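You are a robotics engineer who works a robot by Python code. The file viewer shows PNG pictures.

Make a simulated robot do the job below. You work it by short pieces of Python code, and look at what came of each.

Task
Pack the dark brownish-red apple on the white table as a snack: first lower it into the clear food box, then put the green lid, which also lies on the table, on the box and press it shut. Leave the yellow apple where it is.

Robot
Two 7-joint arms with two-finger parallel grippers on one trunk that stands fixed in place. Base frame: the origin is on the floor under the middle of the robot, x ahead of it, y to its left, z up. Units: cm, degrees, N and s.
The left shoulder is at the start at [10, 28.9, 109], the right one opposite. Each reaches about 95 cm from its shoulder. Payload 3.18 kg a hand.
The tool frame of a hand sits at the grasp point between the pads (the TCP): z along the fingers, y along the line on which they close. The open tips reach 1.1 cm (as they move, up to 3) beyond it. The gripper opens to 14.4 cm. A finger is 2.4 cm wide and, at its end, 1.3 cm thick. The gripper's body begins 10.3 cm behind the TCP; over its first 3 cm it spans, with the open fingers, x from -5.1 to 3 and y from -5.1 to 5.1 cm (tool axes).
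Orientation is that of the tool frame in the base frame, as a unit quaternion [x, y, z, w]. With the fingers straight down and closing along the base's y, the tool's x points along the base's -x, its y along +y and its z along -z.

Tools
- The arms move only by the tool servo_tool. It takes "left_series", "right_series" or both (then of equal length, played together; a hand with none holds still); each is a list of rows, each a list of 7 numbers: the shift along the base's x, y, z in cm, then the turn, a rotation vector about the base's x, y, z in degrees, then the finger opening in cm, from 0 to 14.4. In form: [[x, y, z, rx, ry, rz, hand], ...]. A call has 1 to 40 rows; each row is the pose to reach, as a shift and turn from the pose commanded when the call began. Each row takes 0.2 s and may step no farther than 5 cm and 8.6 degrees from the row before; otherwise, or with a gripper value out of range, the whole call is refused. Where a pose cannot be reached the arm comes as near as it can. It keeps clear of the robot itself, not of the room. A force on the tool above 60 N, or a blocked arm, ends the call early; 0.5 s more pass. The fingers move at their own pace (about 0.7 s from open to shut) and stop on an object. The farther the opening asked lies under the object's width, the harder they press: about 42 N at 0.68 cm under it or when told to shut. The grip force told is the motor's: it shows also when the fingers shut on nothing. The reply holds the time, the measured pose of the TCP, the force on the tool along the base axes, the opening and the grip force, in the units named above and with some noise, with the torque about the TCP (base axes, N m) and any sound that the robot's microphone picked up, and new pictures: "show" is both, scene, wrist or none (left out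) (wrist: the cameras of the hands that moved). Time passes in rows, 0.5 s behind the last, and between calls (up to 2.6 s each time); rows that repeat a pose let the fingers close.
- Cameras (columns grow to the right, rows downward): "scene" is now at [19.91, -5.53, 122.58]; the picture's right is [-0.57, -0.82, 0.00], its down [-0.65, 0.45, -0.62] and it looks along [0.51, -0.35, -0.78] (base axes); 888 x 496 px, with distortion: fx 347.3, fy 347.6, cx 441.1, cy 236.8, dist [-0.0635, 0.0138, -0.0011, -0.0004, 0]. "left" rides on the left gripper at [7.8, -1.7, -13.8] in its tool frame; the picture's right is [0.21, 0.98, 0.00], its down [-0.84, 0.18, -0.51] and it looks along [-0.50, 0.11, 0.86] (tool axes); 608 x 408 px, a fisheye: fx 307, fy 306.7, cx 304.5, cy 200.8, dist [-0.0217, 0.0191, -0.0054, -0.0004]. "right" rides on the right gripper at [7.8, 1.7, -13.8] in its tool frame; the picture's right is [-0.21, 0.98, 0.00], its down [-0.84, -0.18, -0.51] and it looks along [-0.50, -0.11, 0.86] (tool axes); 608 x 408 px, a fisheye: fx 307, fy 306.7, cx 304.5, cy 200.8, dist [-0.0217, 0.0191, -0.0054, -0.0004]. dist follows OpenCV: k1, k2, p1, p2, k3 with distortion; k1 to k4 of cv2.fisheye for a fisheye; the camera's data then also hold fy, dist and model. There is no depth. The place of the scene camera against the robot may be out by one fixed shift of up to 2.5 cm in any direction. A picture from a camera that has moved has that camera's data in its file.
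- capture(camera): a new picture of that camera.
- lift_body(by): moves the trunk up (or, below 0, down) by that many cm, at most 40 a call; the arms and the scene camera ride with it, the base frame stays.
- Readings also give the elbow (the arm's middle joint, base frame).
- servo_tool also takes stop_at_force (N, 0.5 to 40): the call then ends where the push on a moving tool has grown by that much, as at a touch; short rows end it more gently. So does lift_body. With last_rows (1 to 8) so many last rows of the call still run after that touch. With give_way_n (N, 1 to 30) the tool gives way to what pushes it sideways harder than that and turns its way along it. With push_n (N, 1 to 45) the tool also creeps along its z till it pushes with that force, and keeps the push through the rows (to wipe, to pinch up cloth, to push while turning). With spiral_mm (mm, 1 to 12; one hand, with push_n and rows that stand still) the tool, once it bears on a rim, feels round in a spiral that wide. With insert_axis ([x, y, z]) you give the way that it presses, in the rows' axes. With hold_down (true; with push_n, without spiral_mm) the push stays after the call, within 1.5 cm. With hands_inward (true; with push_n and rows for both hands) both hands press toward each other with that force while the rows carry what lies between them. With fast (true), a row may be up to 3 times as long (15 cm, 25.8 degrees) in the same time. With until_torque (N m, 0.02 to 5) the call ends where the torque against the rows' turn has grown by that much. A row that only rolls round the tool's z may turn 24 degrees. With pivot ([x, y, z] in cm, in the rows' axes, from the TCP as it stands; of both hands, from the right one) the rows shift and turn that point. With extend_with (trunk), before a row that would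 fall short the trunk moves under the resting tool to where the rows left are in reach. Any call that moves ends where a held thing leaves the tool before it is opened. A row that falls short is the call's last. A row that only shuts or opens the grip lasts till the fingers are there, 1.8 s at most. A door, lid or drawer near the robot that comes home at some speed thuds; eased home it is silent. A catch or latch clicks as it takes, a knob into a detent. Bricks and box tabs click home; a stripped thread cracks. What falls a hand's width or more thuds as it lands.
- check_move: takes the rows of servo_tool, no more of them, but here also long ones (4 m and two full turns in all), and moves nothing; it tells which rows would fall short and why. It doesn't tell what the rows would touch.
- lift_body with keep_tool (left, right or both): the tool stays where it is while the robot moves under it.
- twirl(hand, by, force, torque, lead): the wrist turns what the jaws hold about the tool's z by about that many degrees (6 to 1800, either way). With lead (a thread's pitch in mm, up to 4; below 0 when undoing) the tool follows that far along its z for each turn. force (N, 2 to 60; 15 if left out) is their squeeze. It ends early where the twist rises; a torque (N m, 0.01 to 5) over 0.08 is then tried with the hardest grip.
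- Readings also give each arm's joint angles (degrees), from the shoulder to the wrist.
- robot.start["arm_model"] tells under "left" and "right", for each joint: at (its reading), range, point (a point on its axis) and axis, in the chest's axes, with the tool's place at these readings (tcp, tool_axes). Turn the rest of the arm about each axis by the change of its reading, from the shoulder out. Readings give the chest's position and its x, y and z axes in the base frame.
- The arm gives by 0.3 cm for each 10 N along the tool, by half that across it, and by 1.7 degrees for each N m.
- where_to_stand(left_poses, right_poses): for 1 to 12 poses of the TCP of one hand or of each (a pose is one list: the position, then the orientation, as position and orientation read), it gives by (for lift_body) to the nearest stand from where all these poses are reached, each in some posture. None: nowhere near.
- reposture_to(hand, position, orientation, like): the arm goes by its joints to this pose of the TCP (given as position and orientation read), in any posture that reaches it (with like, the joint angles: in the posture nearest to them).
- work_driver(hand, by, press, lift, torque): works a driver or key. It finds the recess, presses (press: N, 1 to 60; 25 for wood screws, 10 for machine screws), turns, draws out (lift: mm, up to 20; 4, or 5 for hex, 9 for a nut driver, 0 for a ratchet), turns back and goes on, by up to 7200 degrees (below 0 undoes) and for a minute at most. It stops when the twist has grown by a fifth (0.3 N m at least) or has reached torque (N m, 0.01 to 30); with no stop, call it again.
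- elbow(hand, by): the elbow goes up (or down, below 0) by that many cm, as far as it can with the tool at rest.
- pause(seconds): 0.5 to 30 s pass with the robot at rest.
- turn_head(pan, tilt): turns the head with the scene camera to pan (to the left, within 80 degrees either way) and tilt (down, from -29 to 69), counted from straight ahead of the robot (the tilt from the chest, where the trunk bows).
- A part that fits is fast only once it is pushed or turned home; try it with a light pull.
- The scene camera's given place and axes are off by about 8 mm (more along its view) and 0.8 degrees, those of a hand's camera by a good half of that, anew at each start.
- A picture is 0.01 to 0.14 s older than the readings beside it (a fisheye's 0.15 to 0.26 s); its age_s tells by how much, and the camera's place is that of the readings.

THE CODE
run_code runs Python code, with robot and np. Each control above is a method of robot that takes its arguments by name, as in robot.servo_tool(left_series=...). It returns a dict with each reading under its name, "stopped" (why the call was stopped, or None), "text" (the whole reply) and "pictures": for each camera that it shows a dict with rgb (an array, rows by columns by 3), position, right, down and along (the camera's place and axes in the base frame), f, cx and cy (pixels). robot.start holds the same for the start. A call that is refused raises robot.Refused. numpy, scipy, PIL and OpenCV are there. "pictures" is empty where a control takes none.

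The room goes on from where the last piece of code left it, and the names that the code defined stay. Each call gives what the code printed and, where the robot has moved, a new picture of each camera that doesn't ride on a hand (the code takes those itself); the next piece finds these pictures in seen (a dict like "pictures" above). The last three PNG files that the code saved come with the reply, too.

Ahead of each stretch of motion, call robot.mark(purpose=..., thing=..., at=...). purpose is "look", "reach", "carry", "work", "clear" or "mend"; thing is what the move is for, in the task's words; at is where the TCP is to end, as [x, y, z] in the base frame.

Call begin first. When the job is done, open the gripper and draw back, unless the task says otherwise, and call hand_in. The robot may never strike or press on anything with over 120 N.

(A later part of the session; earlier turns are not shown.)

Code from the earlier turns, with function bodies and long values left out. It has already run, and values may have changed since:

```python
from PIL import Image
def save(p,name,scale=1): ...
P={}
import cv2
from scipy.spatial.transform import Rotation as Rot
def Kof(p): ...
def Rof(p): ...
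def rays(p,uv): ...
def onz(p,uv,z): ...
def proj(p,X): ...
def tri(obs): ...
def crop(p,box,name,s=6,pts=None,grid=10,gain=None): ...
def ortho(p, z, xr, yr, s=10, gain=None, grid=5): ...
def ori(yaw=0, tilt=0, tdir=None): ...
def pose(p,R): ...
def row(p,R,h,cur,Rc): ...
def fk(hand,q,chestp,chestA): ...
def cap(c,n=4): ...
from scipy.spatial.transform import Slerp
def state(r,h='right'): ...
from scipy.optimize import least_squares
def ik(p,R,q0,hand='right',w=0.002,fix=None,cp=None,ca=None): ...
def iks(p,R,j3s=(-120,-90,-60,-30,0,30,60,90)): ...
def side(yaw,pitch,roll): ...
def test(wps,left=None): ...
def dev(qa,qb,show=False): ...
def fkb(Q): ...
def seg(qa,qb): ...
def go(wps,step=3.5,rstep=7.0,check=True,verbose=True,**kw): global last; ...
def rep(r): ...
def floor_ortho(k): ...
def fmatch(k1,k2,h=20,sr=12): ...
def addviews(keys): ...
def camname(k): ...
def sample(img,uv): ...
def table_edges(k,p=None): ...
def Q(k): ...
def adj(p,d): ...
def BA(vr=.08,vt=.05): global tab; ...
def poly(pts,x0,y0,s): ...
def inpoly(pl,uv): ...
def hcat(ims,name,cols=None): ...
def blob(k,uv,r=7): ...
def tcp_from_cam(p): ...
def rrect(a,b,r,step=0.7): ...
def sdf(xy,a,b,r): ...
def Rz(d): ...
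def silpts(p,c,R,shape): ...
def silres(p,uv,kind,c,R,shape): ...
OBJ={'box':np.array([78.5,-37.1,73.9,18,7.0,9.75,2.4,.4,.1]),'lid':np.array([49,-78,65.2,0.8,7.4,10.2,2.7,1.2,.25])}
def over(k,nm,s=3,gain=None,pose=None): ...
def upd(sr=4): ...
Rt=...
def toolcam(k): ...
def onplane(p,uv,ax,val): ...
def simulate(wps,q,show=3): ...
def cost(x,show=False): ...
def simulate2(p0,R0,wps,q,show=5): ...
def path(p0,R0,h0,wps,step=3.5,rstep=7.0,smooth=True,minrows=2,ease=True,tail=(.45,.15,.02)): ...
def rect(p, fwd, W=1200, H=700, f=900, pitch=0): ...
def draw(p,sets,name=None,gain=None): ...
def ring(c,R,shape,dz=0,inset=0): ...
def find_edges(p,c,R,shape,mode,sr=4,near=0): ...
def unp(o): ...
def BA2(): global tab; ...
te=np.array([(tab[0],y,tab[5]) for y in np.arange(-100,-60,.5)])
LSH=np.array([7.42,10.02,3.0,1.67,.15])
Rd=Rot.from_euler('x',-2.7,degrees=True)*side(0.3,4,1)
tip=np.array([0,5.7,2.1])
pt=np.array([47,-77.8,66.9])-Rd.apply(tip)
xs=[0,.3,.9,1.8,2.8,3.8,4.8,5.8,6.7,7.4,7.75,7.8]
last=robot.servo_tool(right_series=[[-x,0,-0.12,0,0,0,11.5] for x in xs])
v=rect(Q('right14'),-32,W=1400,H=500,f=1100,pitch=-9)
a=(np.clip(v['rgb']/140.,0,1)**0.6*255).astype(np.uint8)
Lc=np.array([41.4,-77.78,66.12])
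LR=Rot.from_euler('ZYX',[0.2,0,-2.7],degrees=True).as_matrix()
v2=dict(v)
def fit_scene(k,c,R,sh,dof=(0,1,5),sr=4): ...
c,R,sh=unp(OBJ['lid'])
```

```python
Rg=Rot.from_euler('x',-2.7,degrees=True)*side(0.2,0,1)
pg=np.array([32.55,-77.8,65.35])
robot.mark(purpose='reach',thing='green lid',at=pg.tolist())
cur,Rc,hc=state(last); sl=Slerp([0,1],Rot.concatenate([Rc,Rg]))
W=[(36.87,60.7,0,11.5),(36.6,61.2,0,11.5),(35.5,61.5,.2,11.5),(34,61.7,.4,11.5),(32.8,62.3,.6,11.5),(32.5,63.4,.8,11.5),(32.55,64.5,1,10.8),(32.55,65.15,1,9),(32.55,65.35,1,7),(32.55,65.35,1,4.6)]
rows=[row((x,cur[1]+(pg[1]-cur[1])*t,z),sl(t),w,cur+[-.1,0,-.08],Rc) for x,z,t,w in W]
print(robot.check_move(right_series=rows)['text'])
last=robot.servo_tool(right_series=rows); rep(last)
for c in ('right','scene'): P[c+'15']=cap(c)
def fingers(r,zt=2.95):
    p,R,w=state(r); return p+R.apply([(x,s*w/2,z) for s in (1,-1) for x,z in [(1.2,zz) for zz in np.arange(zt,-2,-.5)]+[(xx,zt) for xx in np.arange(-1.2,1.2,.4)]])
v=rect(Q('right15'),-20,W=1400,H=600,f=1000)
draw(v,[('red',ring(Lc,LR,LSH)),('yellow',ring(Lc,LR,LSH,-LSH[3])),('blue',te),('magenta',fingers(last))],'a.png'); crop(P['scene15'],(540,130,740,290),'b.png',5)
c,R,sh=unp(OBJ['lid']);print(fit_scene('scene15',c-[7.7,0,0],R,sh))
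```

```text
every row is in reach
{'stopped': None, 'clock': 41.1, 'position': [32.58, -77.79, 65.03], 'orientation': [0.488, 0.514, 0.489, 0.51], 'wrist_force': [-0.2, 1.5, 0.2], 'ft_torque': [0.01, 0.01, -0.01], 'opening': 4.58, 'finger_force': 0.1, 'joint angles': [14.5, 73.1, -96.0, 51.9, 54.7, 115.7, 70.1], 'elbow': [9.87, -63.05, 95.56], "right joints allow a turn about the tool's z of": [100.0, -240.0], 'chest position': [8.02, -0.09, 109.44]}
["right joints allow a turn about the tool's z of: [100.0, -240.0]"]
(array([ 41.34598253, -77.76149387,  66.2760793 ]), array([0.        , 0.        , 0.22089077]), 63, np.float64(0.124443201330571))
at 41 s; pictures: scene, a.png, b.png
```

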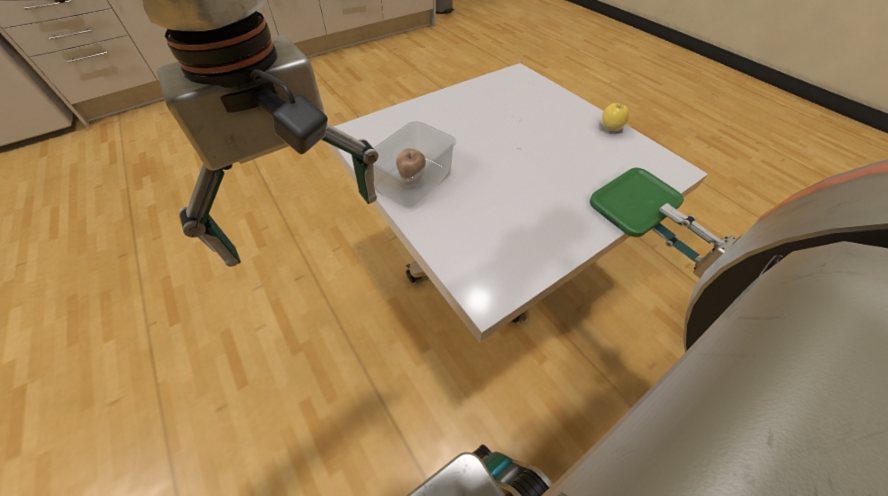

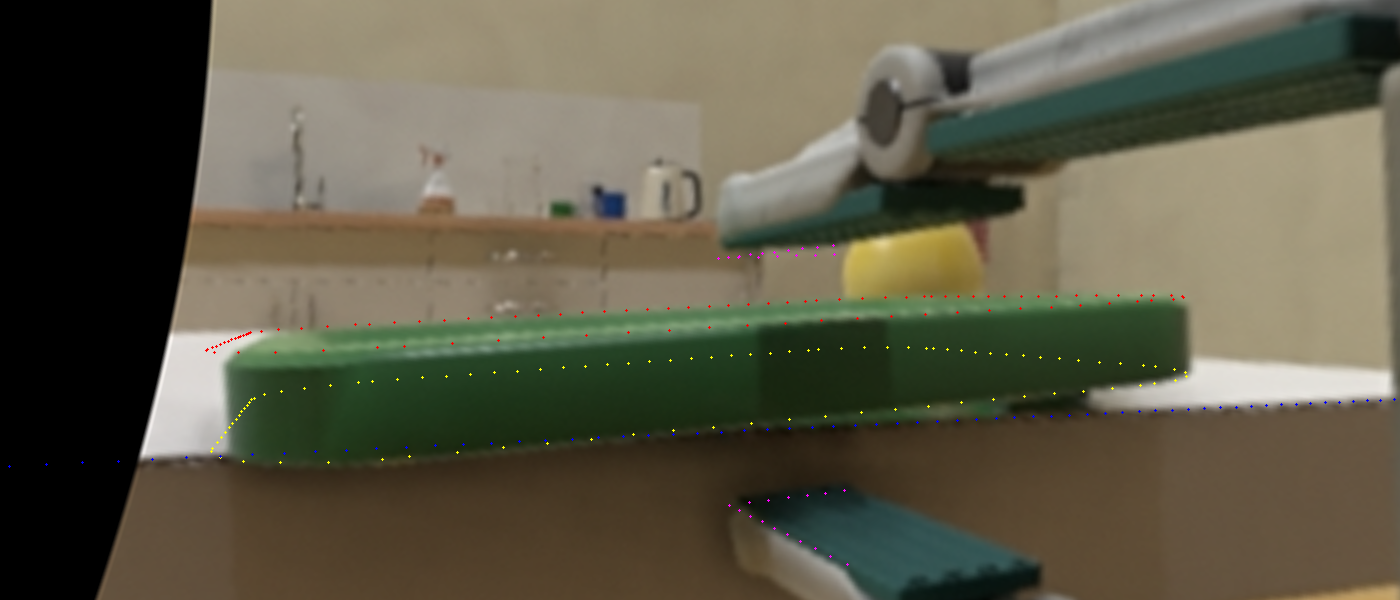

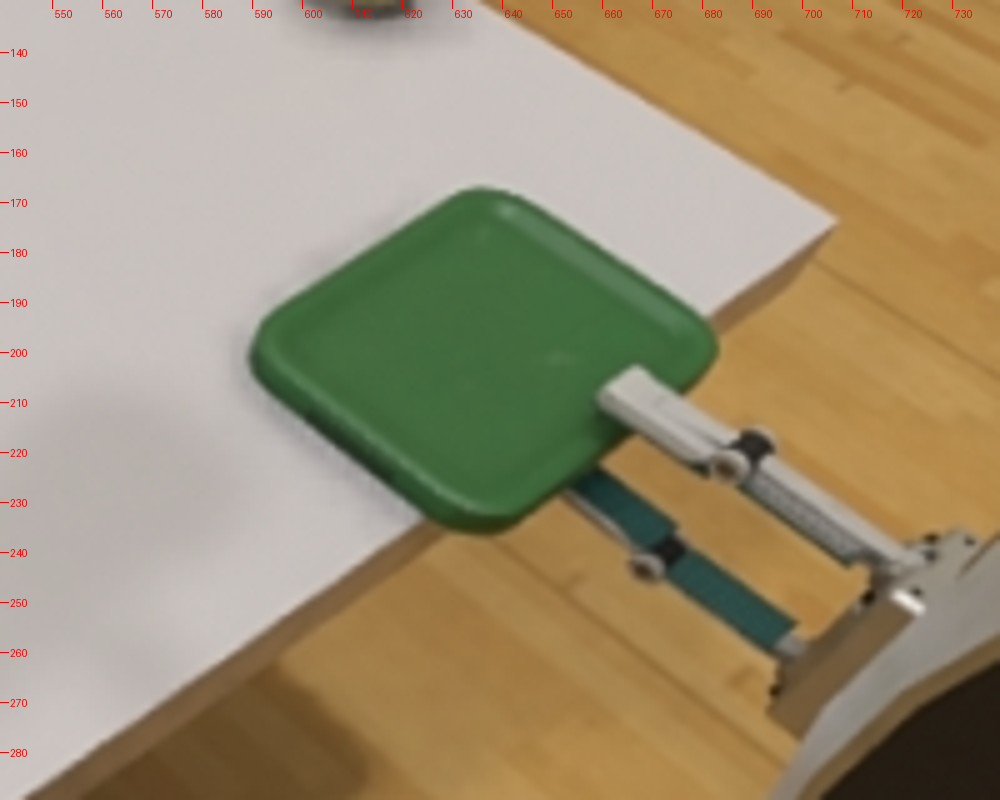

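```python
last=robot.servo_tool(right_series=[[0,-.1,.22,0,0,0,w] for w in (3.6,2.8,2.1,1.0,1.0)]); rep(last)
for c in ('right','scene'): P[c+'16']=cap(c)
LSH=np.array([7.3,9.88,2.87,1.65,.15]);Lc=np.array([41.33,-77.9,66.08])
v=rect(Q('right16'),-20,W=1400,H=600,f=1000)
draw(v,[('red',ring(Lc,LR,LSH)),('yellow',ring(Lc,LR,LSH,-LSH[3])),('blue',te),('magenta',fingers(last))],'a.png'); crop(P['scene16'],(540,130,740,290),'b.png',5)
```

```text
{'stopped': None, 'clock': 42.6, 'position': [32.49, -77.84, 65.51], 'orientation': [0.487, 0.513, 0.489, 0.51], 'wrist_force': [-1.1, -1.5, -0.4], 'mean force': [0.09, 0.09, -0.07], 'ft_torque': [-0.01, -0.01, 0.02], 'opening': 1.63, 'finger_force': 33.9, 'joint angles': [14.4, 73.4, -96.0, 52.1, 54.6, 115.8, 70.1], 'elbow': [9.66, -63.2, 95.49], "right joints allow a turn about the tool's z of": [100.0, -240.0], 'chest position': [8.02, -0.09, 109.43]}
["right joints allow a turn about the tool's z of: [100.0, -240.0]"]
at 43 s; pictures: scene, a.png, b.png
```

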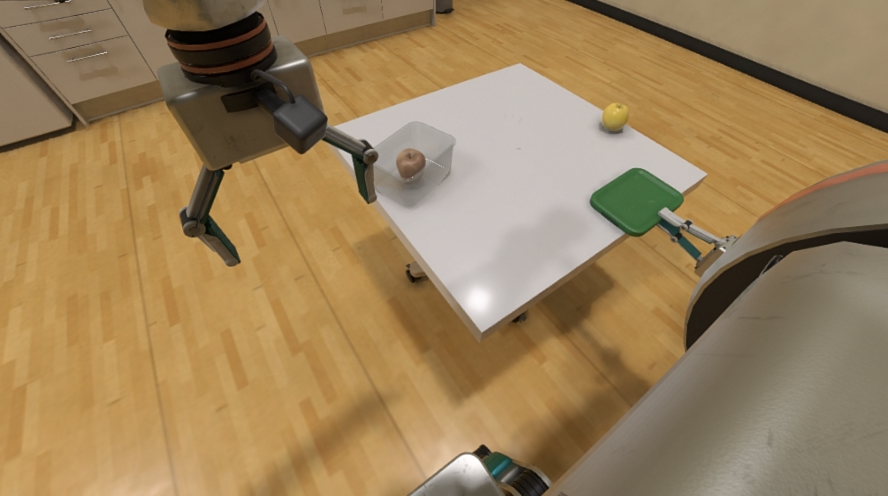

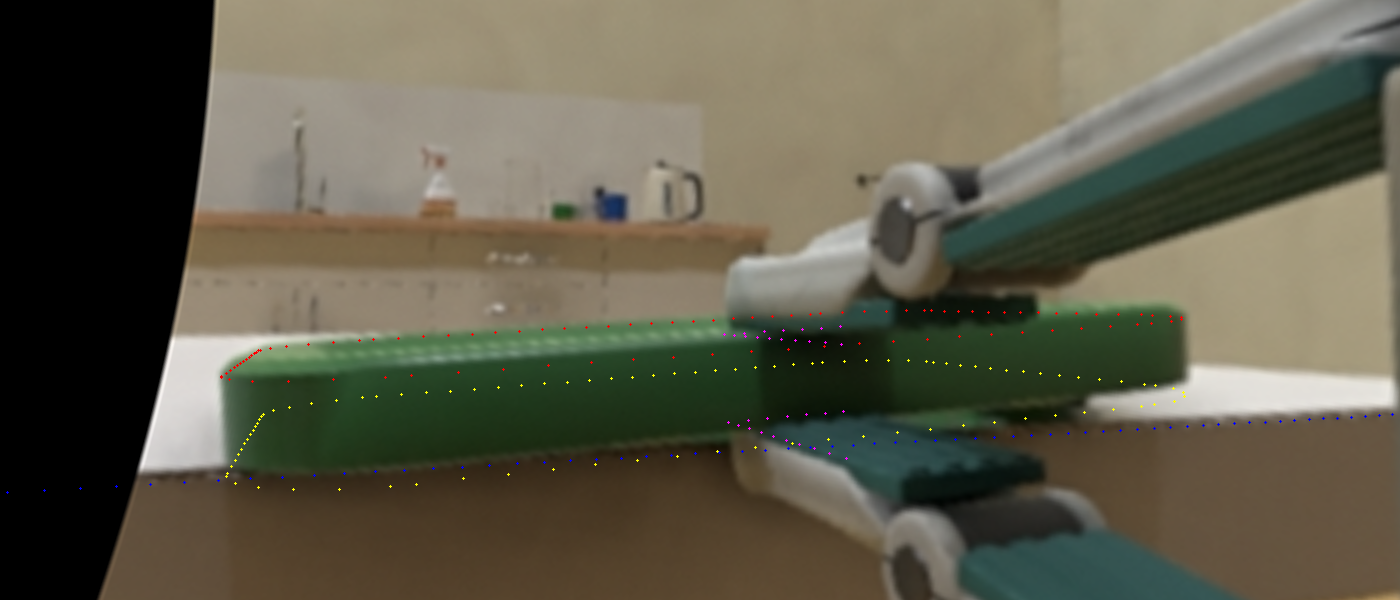

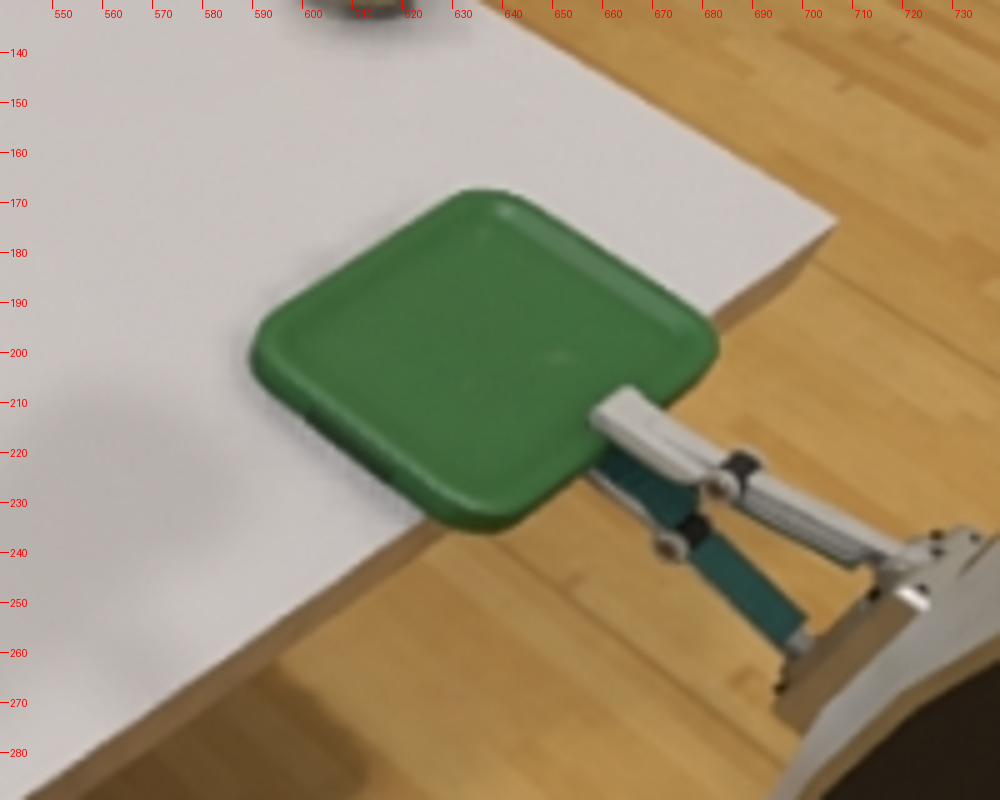

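```python
robot.mark(purpose='carry',thing='green lid',at=[69.8,-40.1,77])
cur,Rc,hc=state(last)
go([(cur+[0,0,3.2],Rc,1.0),((36,-76,72),side(1.5,0,1),1.0)],step=2,h0=1.0)
for c in ('right','scene'): P[c+'17']=cap(c)
def toolview(k,fwd=-20,W=1400,H=420,f=1000,pitch=3):
    tc=toolcam(k); R0=side(0,0,1).as_matrix(); q=dict(tc); q['position']=R0@tc['position']; q['right'],q['down'],q['along']=(R0@Rof(tc)).T
    return rect(q,fwd,W,H,f,pitch)
hc0=np.array([8.8,-0.05,.83])
hcat([draw(toolview(k),[('red',ring(hc0,np.eye(3),LSH)),('yellow',ring(hc0,np.eye(3),LSH,-LSH[3]))]) for k in ('right16','right17')],'a.png',1)
```

```text
{'stopped': None, 'clock': 44.4, 'position': [35.94, -76.03, 71.89], 'orientation': [0.494, 0.508, 0.504, 0.494], 'wrist_force': [0.2, -0.2, -0.4], 'ft_torque': [0.02, 0.08, 0.02], 'opening': 1.63, 'finger_force': 33.8, 'joint angles': [18.0, 86.7, -92.8, 71.8, 53.9, 108.0, 70.1], 'elbow': [10.25, -65.2, 103.6], "right joints allow a turn about the tool's z of": [100.0, -240.0], 'chest position': [8.02, -0.1, 109.43]}
["right joints allow a turn about the tool's z of: [100.0, -240.0]"]
at 44 s; pictures: scene, a.png
```

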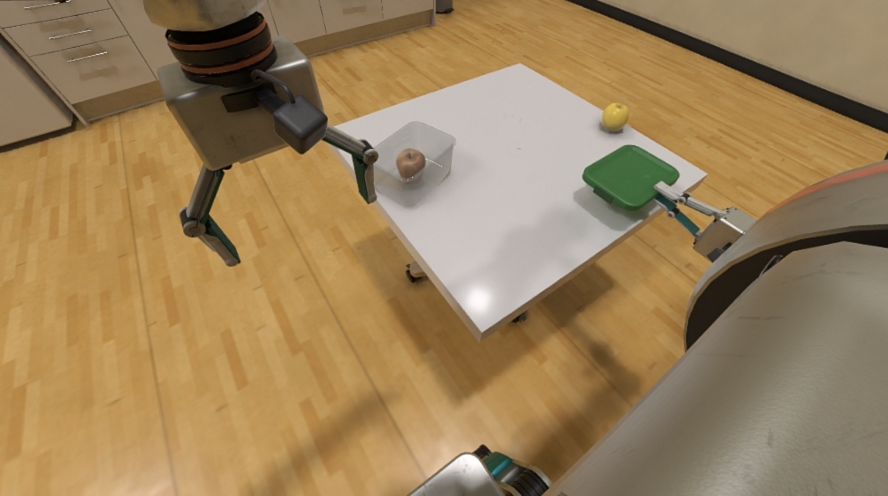

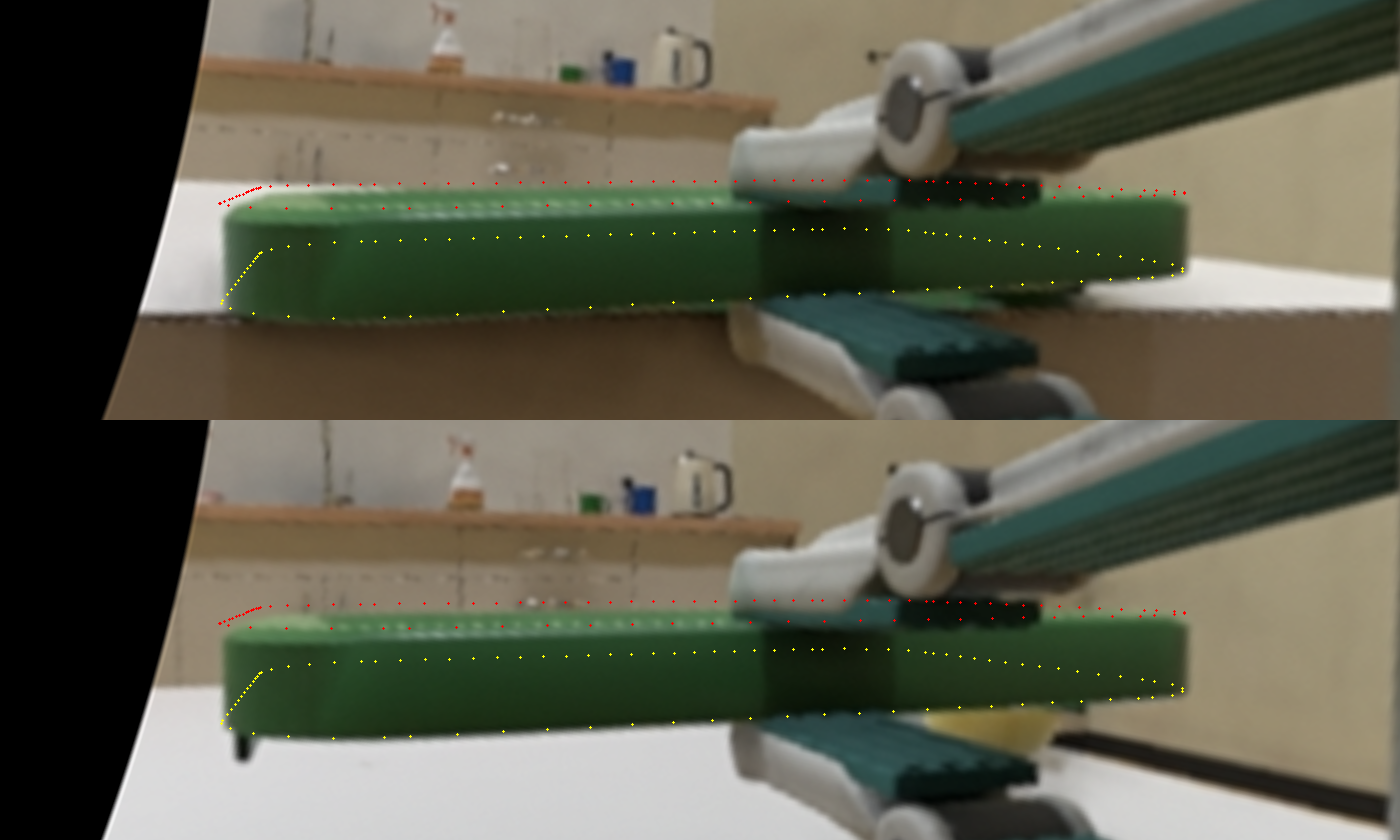

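```python
def gam(p,g=.6,m=200): q=dict(p); q['rgb']=(np.clip(p['rgb']/m,0,1)**g*255).astype(np.uint8); return q
crop(gam(P['scene17']),(570,135,700,230),'a.png',9)
hcat([draw(gam(toolview(k,fw,650,400,2600,6)),[]) for k in ('right16','right17') for fw in (3,-40)],'b.png',2)
crop(gam(P['scene11']),(555,135,685,230),'c.png',9)
```

```text
at 44 s; pictures: a.png, b.png, c.png
```

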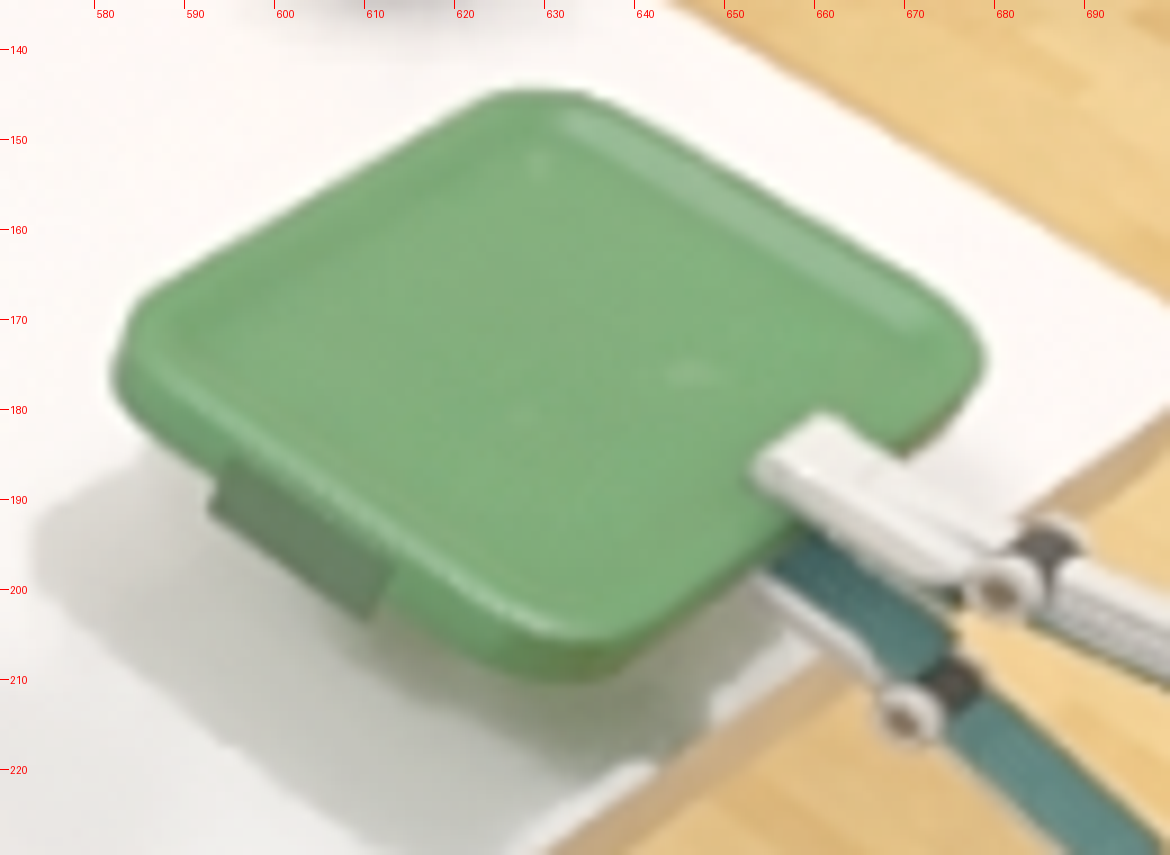

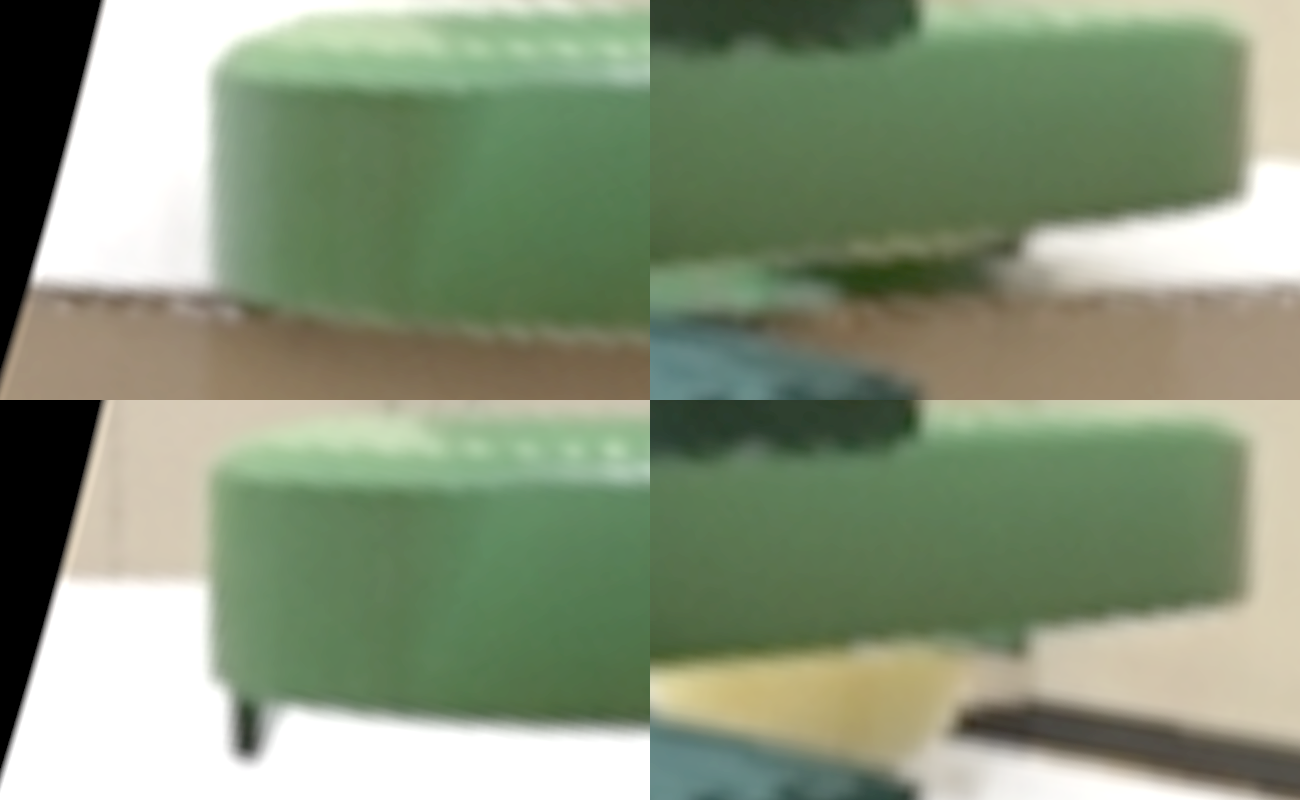

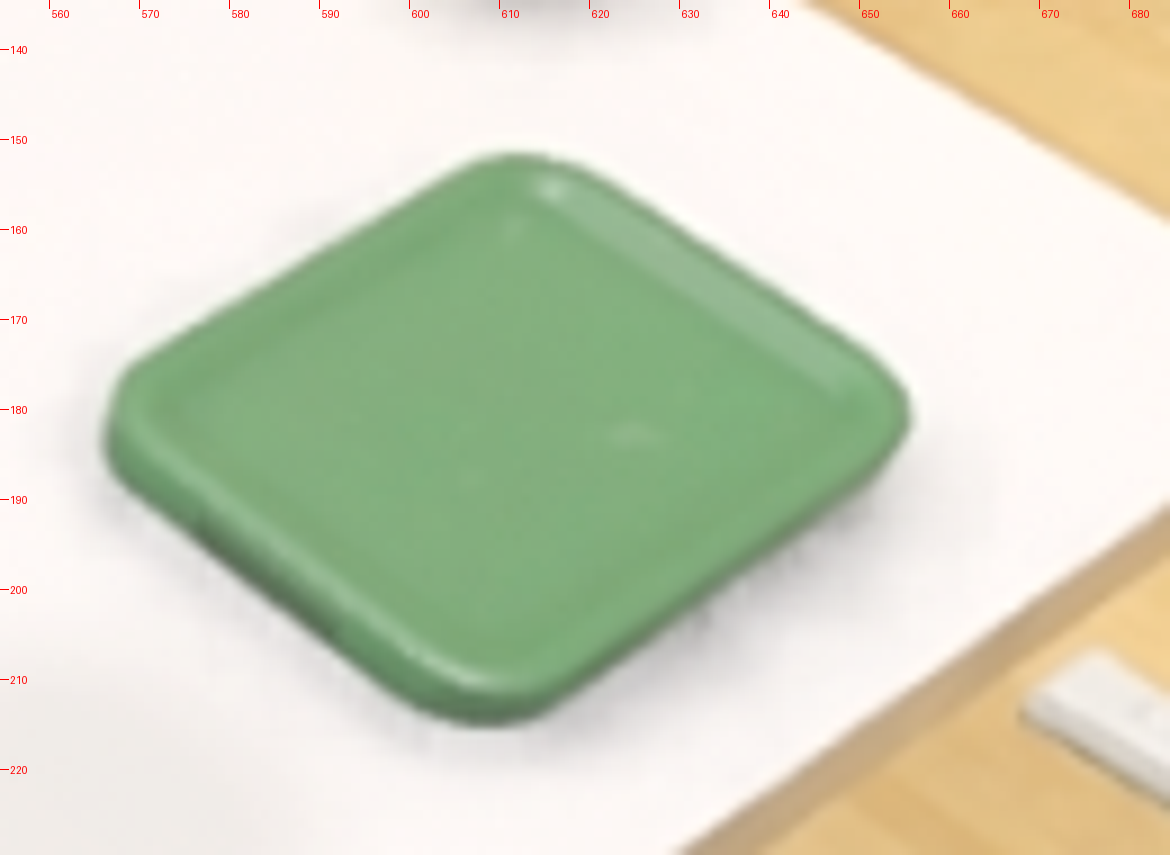

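```python
bc=OBJ['box'][:3].copy(); byaw=OBJ['box'][3]
ph=bc-Rz(byaw)@np.array([8.8,-.05,0]); ph[2]=79.3; print(ph)
go([((47,-65,78.5),side(7,0,1),1.0),((60,-51,80.3),side(14,0,1),1.0),(ph,side(byaw,0,1),1.0)],step=3.0,h0=1.0,hold=1)
for c in ('right','scene','left'): P[c+'18']=cap(c,6)
c,R,sh=unp(OBJ['box'])
v=rect(Q('right18'),byaw-20,W=1400,H=900,f=1100,pitch=12)
draw(v,[('blue',ring(c,R,sh))],'a.png');crop(P['scene18'],(340,80,520,230),'b.png',6);crop(P['left18'],(20,160,200,310),'c.png',6)
```

```text
[ 69.77676952 -40.07913232  79.3       ]
{'stopped': None, 'clock': 49.1, 'position': [69.83, -40.05, 79.37], 'orientation': [0.411, 0.573, 0.576, 0.414], 'wrist_force': [-0.2, 0.4, -0.6], 'ft_torque': [-0.02, 0.02, 0.02], 'opening': 1.63, 'finger_force': 33.2, 'joint angles': [49.2, 68.2, -70.3, 98.4, 83.8, 36.9, 55.6], 'elbow': [20.14, -61.34, 96.32], "right joints allow a turn about the tool's z of": [110.0, -230.0], 'chest position': [8.02, -0.09, 109.44]}
["right joints allow a turn about the tool's z of: [110.0, -230.0]"]
at 49 s; pictures: scene, a.png, b.png, c.png
```

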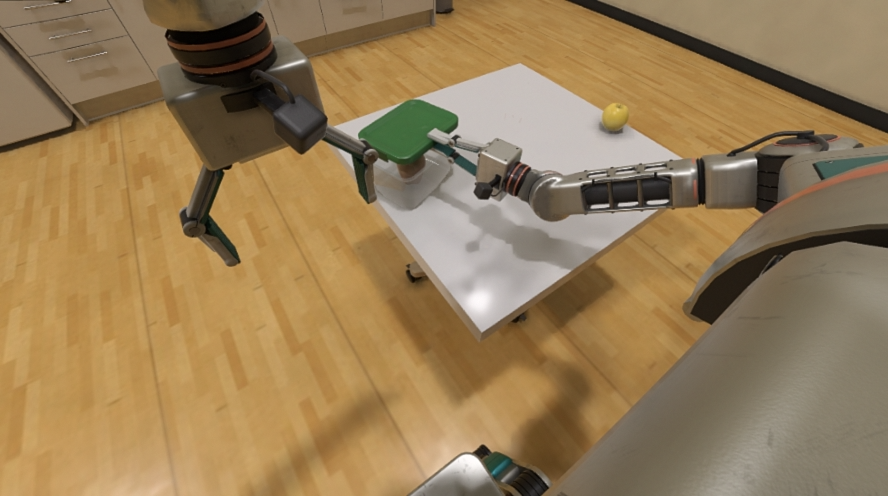

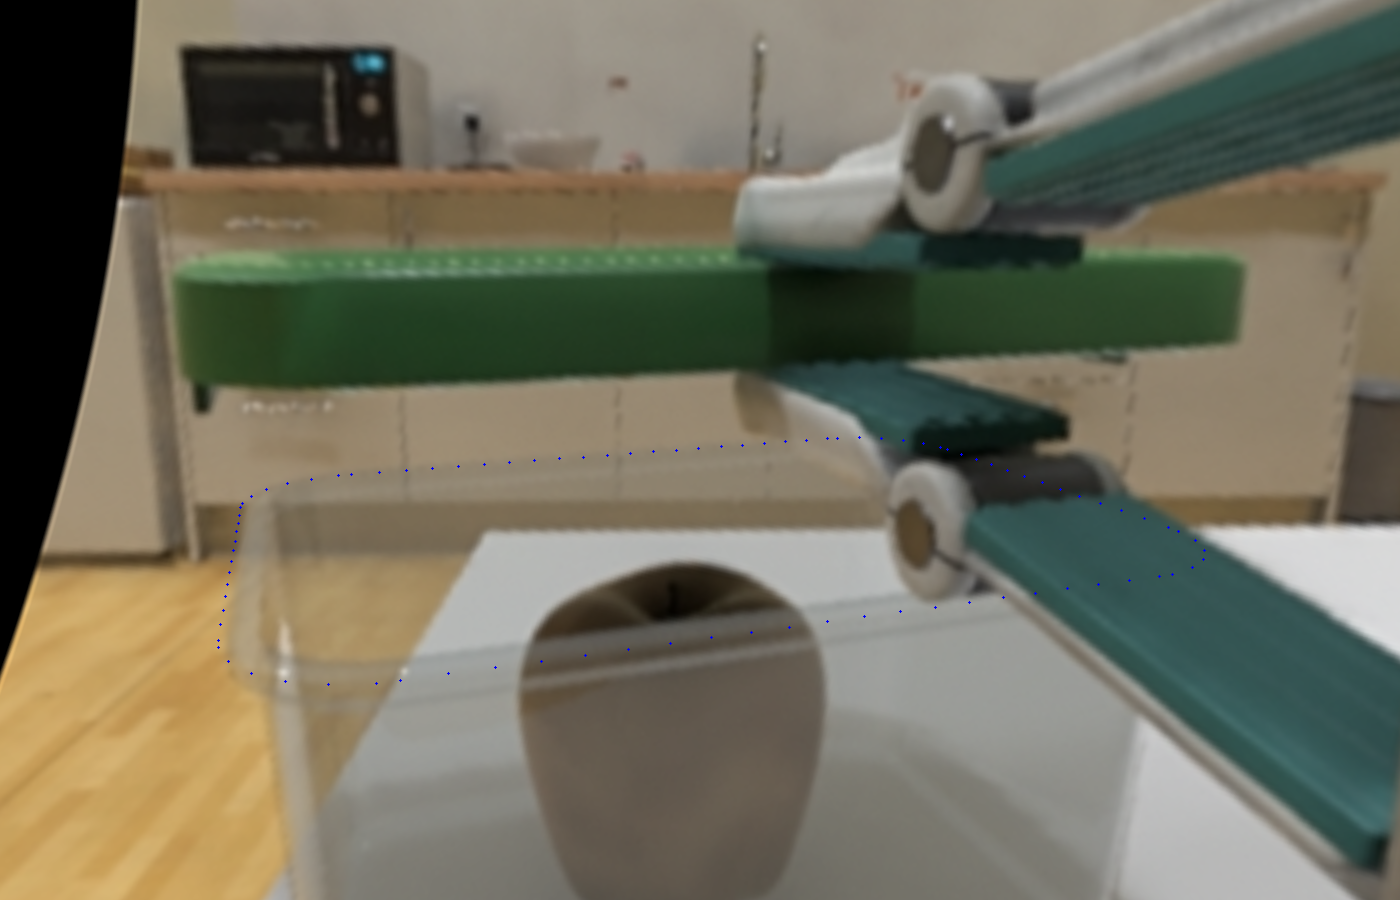

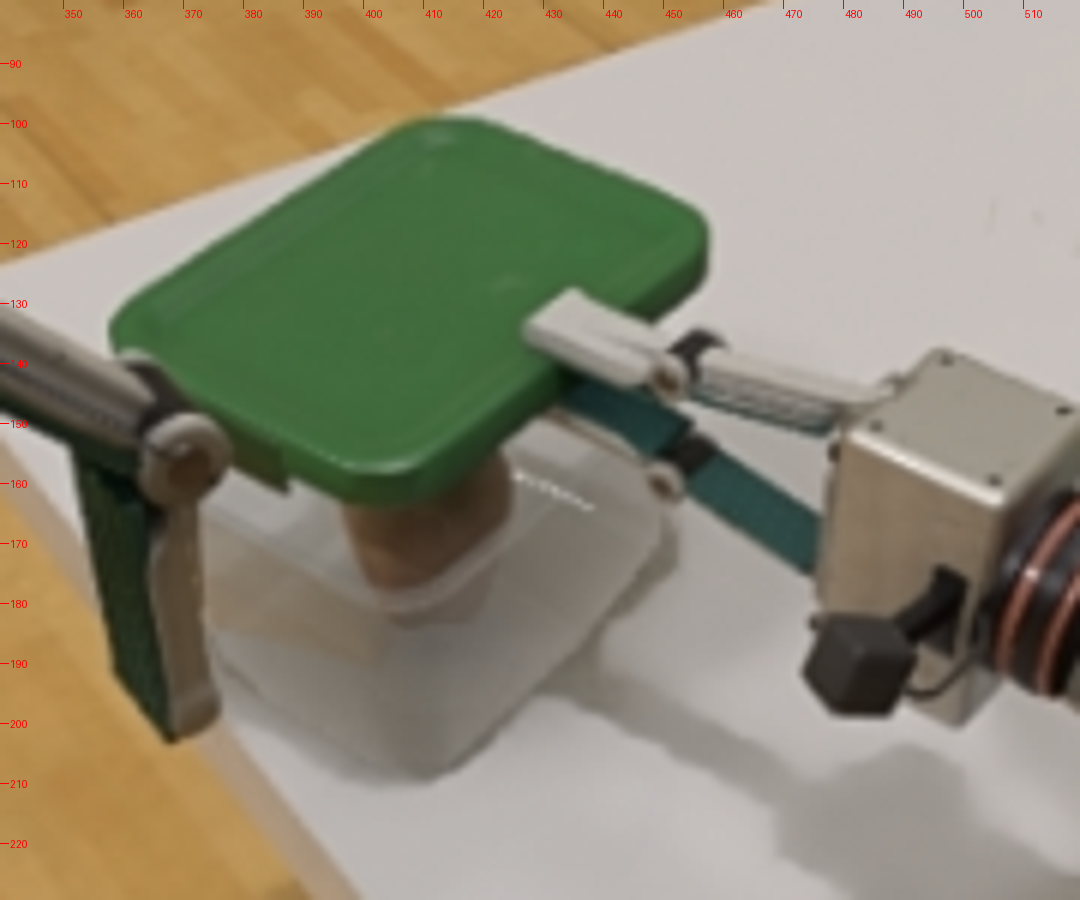

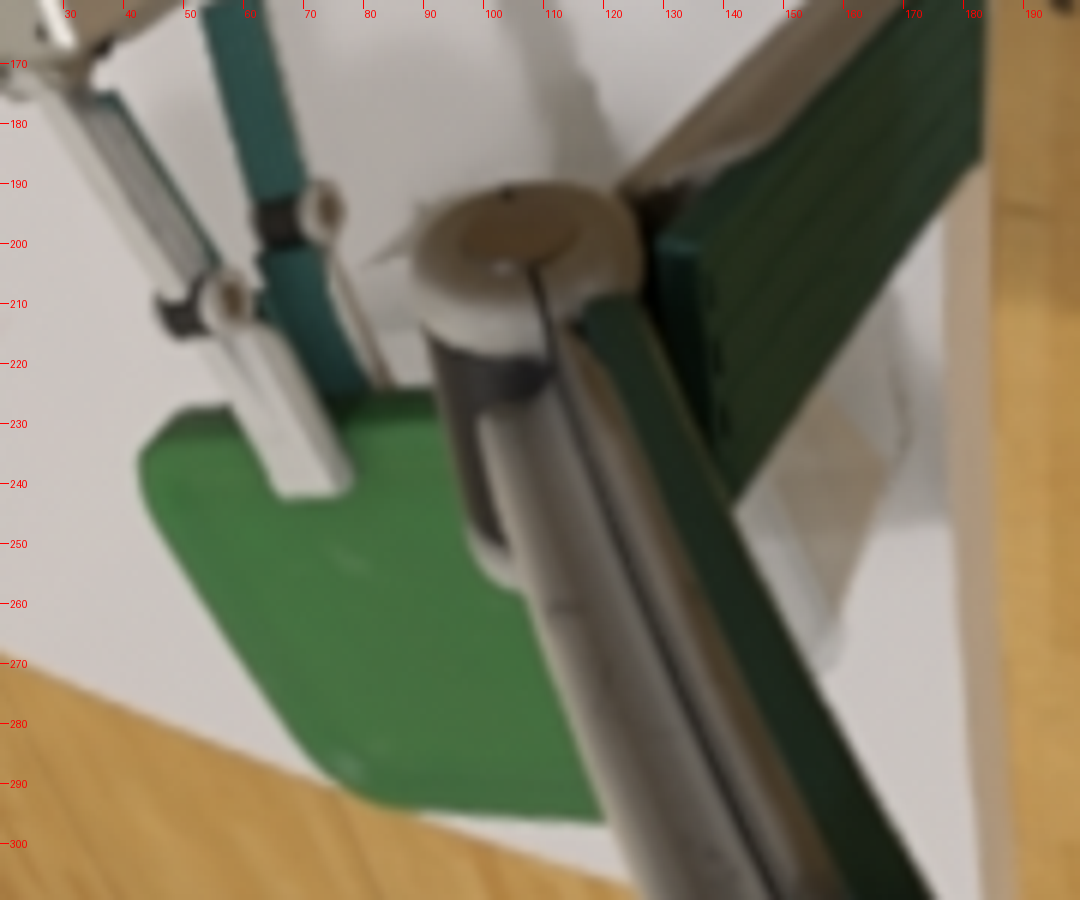

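```python
def flat(p,s=25,k=5):
    q=dict(p); a=p['rgb'].astype(np.float32); q['rgb']=np.clip(128+k*(a-cv2.GaussianBlur(a,(0,0),s)),0,255).astype(np.uint8); return q
P['right18']=cap('right',16)
v=rect(Q('right18'),byaw-8,W=1300,H=900,f=2200,pitch=16)
draw(v,[('blue',ring(c,R,sh)),('cyan',ring(c,R,sh,-.35)),('red',ring(c,R,sh,0,.6))],'a.png',gain=(90,200))
draw(flat(v,14,6),[],'b.png')
for k in ('scene18','left18'):
    print(k,fit_scene(k,np.r_[bc[:2],80.15],Rz(byaw),LSH))
```

```text
scene18 (array([ 78.172123  , -37.30743245,  80.15      ]), array([0.        , 0.        , 1.03068031]), 46, np.float64(0.1653594272222388))
left18 (array([ 77.99783935, -37.09187997,  80.15      ]), array([0.        , 0.        , 0.52388584]), 28, np.float64(0.06366603671139716))
at 49 s; pictures: a.png, b.png
```

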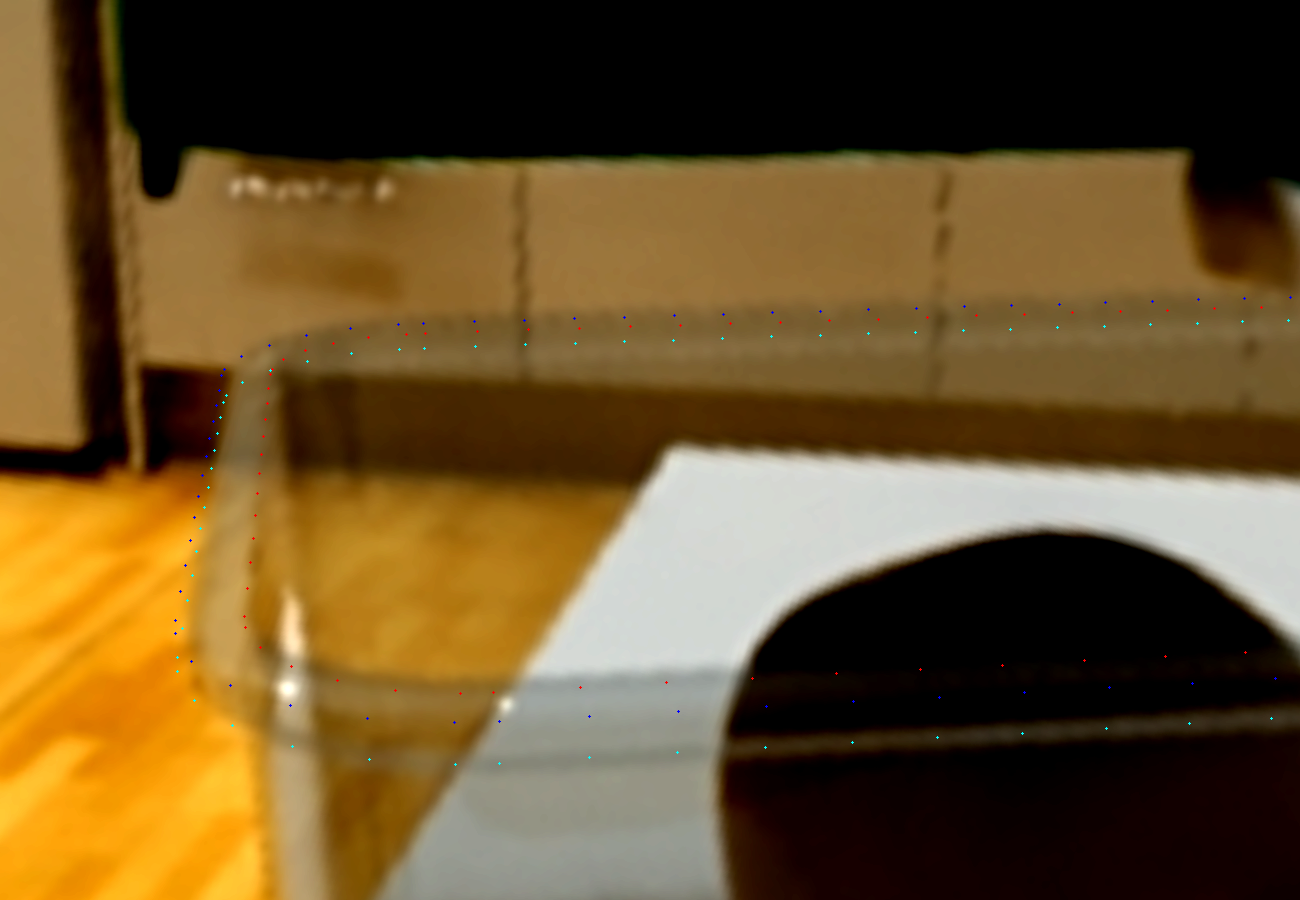

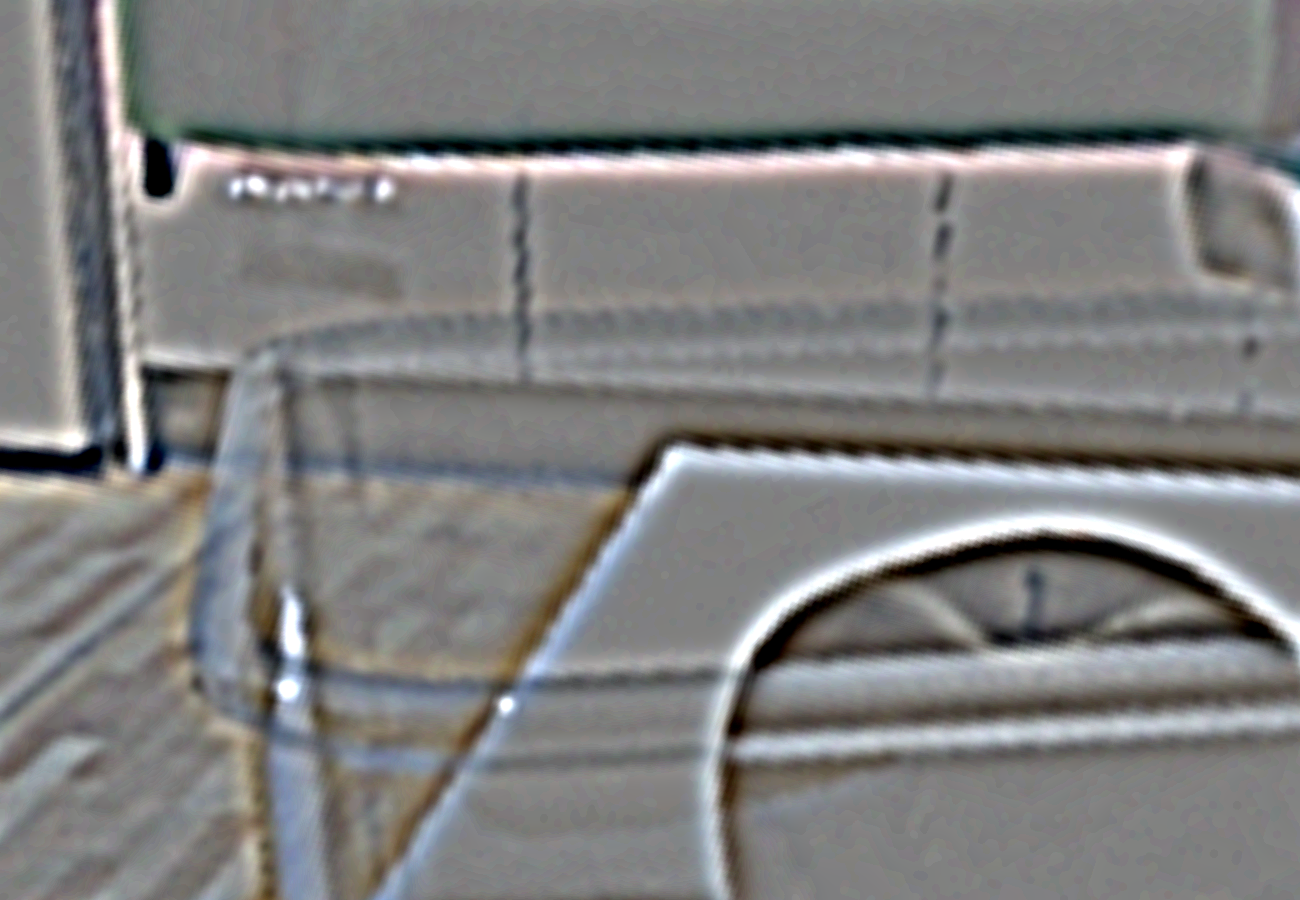

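```python
def lid_edges(p,c,R,shape,sr=3,kinds=(0,1),excl=None):
    X,M,T,kind=silpts(p,c,R,shape); loc=(X-c)@R
    ok=np.isin(kind,kinds)&~((kind==1)&(abs(loc[:,0])<4)&(abs(loc[:,1])>9))
    if excl: ok&=~excl(loc)
    X,M,T,kind=X[ok],M[ok],T[ok],kind[ok]
    uv=proj(p,X); tg=proj(p,X+.05*T)-uv; n=np.c_[-tg[:,1],tg[:,0]]; n/=np.linalg.norm(n,axis=1,keepdims=True)
    n*=np.sign(((proj(p,X+.05*M)-uv)*n).sum(1))[:,None]
    rgb=p['rgb'].astype(float); s=np.arange(-sr-2,sr+2.01,.25); out=[]
    for a,nn,kd in zip(uv,n,kind):
        if not(7<a[0]<rgb.shape[1]-7 and 7<a[1]<rgb.shape[0]-7): continue
        q=a+s[:,None,None]*nn+np.arange(-1.5,1.6,1)[None,:,None]*np.array([-nn[1],nn[0]])
        col=np.stack([sample(rgb[...,i],q).mean(1) for i in range(3)],1); gr=col[:,1]-(col[:,0]+col[:,2])/2
        if gr[2]<12 or abs(gr[-1])>8 or col[-1,0]<110: continue
        g=np.gradient(col[:,0])*4; i=g[7:-7].argmax()+7
        if g[i]<10 or i in(7,len(s)-8): continue
        w=np.maximum(g[i-6:i+7]-.3*g[i],0); out.append((kd,*(a+nn*(s[i-6:i+7]@w/w.sum()))))
    return np.array(out).reshape(-1,3)
def vedge(v,u0,v0,v1,sign,ch=0,sr=25):
    pr=v['rgb'][v0:v1,u0-sr:u0+sr+1].astype(float).mean(0); pr=pr[:,ch] if ch>=0 else pr[:,0]-pr[:,1]
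    g=np.gradient(pr)*sign; w=np.maximum(g-.4*g.max(),0); return u0-sr+np.arange(len(g))@w/w.sum()
def hcam(k):
    tc=toolcam(k); R0=side(0,0,1).as_matrix(); q=dict(tc); q['position']=R0@tc['position']; q['right'],q['down'],q['along']=(R0@Rof(tc)).T; return q
AZ={}
for k in ('right16','right17','right18'):
    v=toolview(k,pitch=0,H=500)
    AZ[k]=[]
    for u0,sg,v0,v1 in ((222,-1,320,390),(1190,1,305,345)):
        for ch in (0,-1):
            d=rays(v,(vedge(v,u0,v0,v1,sg,ch,12),250))[0]; AZ[k].append(np.degrees(np.arctan2(d[1],d[0])))
    print(k,np.round(AZ[k],2))
def handframe(k):
    p=P[k]; R=Rof(p)@Rt.T; return p['position']-R@np.array([7.8,1.7,-13.8]),R@side(0,0,1).as_matrix().T
def azres(o,az,c,R,sh,sgn):
    n=np.array([-np.sin(np.radians(az)),np.cos(np.radians(az)),0])*sgn; nl=n@R
    return (c-o)@n+abs(nl[0])*(sh[0]-sh[2])+abs(nl[1])*(sh[1]-sh[2])+sh[2]
def eul(a): return Rot.from_euler('ZYX',a,degrees=True).as_matrix()
x=np.r_[7.35,9.9,2.9,1.62,.2, 8.8,-.05,.8,0,0,0, 49.1,-77.85,0.3, 0., np.zeros(12)]
def views(x):
    sh=x[:5]; V=[]
    for j,n in enumerate(('17','18')):
        t,R=handframe('right'+n); d=x[15+6*j:21+6*j]; R=eul(d[3:])@R; c=t+d[:3]+R@x[5:8]; RR=R@eul(x[8:11])
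        V.append((Q('scene'+n),c,RR,(0,1)))
        if n=='18': V.append((Q('left'+n),c,RR,(0,1)))
        V.append((hcam('right'+n),x[5:8],eul(x[8:11]),(0,1)))
    for k in ('right0','right1','right2','right10','scene10'): V.append((Q(k),np.r_[x[11:13],66.1],eul([x[13],0,-2.7]),(0,)))
    return V
for it in range(2):
    Es=[lid_edges(p,c,R,x[:5],kinds=kd) for p,c,R,kd in views(x)]
    def f(x,parts=False):
        r=[(silres(p,E[:,1:],E[:,0],c,R,x[:5])-x[14])/.5 for (p,c,R,kd),E in zip(views(x),Es)]
        o=hcam('right18')['position']
        r.append(np.array([azres(o,AZ['right17'][0],x[5:8],eul(x[8:11]),x[:5],1)*18-x[14],azres(o,AZ['right18'][2],x[5:8],eul(x[8:11]),x[:5],-1)*13-x[14]])/.2)
        r.append(x[15:]/np.tile([.1,.1,.1,.15,.15,.15],2)); r.append([(x[4]-.2)/.1,x[14]/.3,(x[3]-1.63)/.05])
        return r if parts else np.concatenate(r)
    s=least_squares(f,x,loss='cauchy',f_scale=1.5);x=s.x
sd=np.sqrt(np.diag(np.linalg.inv(s.jac.T@s.jac)))
print([len(E) for E in Es],[round(float(np.median(np.abs(r))),2) for r in f(x,True)])
for nm,a,b in (('shape',0,5),('inhand',5,11),('table',11,15),('pose err',15,27)): print(nm,x[a:b].round(2),sd[a:b].round(2))
LX=x.copy()
t,R=handframe('right18');print(t,Rot.from_matrix(R).as_euler('ZYX',degrees=True))
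p,c,RR,_=views(x)[2];print('lid',c,Rot.from_matrix(RR).as_euler('ZYX',degrees=True),'box',OBJ['box'])
```

```text
right16 [  5.55   5.56 -46.02 -45.91]
right17 [  5.56   5.57 -46.03 -45.91]
right18 [  5.48   5.52 -46.   -46.01]
[56, 60, 47, 35, 64, 45, 34, 66, 40, 46] [0.12, 0.69, 0.28, 0.37, 0.36, 0.35, 0.26, 0.1, 0.77, 0.24, 0.18, 0.76, 0.36]
shape [7.42 9.92 2.98 1.48 0.16] [0.02 0.03 0.05 0.03 0.02]
inhand [ 8.95 -0.15  0.56 -0.53  0.56 -0.1 ] [0.07 0.03 0.01 0.26 0.09 0.05]
table [ 49.07 -77.88   0.17   0.08] [0.01 0.02 0.1  0.08]
pose err [-0.1   0.02 -0.1   0.04  0.11 -0.05 -0.12 -0.15 -0.2   0.05  0.11 -0.02] [0.07 0.09 0.08 0.15 0.2  0.14 0.11 0.09 0.09 0.15 0.17 0.13]
[ 69.89883765 -40.04336694  79.42708417] [18.61243467 -0.41139368  0.01502406]
lid [ 78.30349826 -37.4694742   79.83779598] [18.12848297  0.26329143 -0.06614292] box [ 78.12857606 -37.3060785   74.20215623  18.69327693   7.06365994   9.64994488   2.63476636   0.33249702   0.15956878]
at 49 s; pictures: none, as the robot has not moved
```

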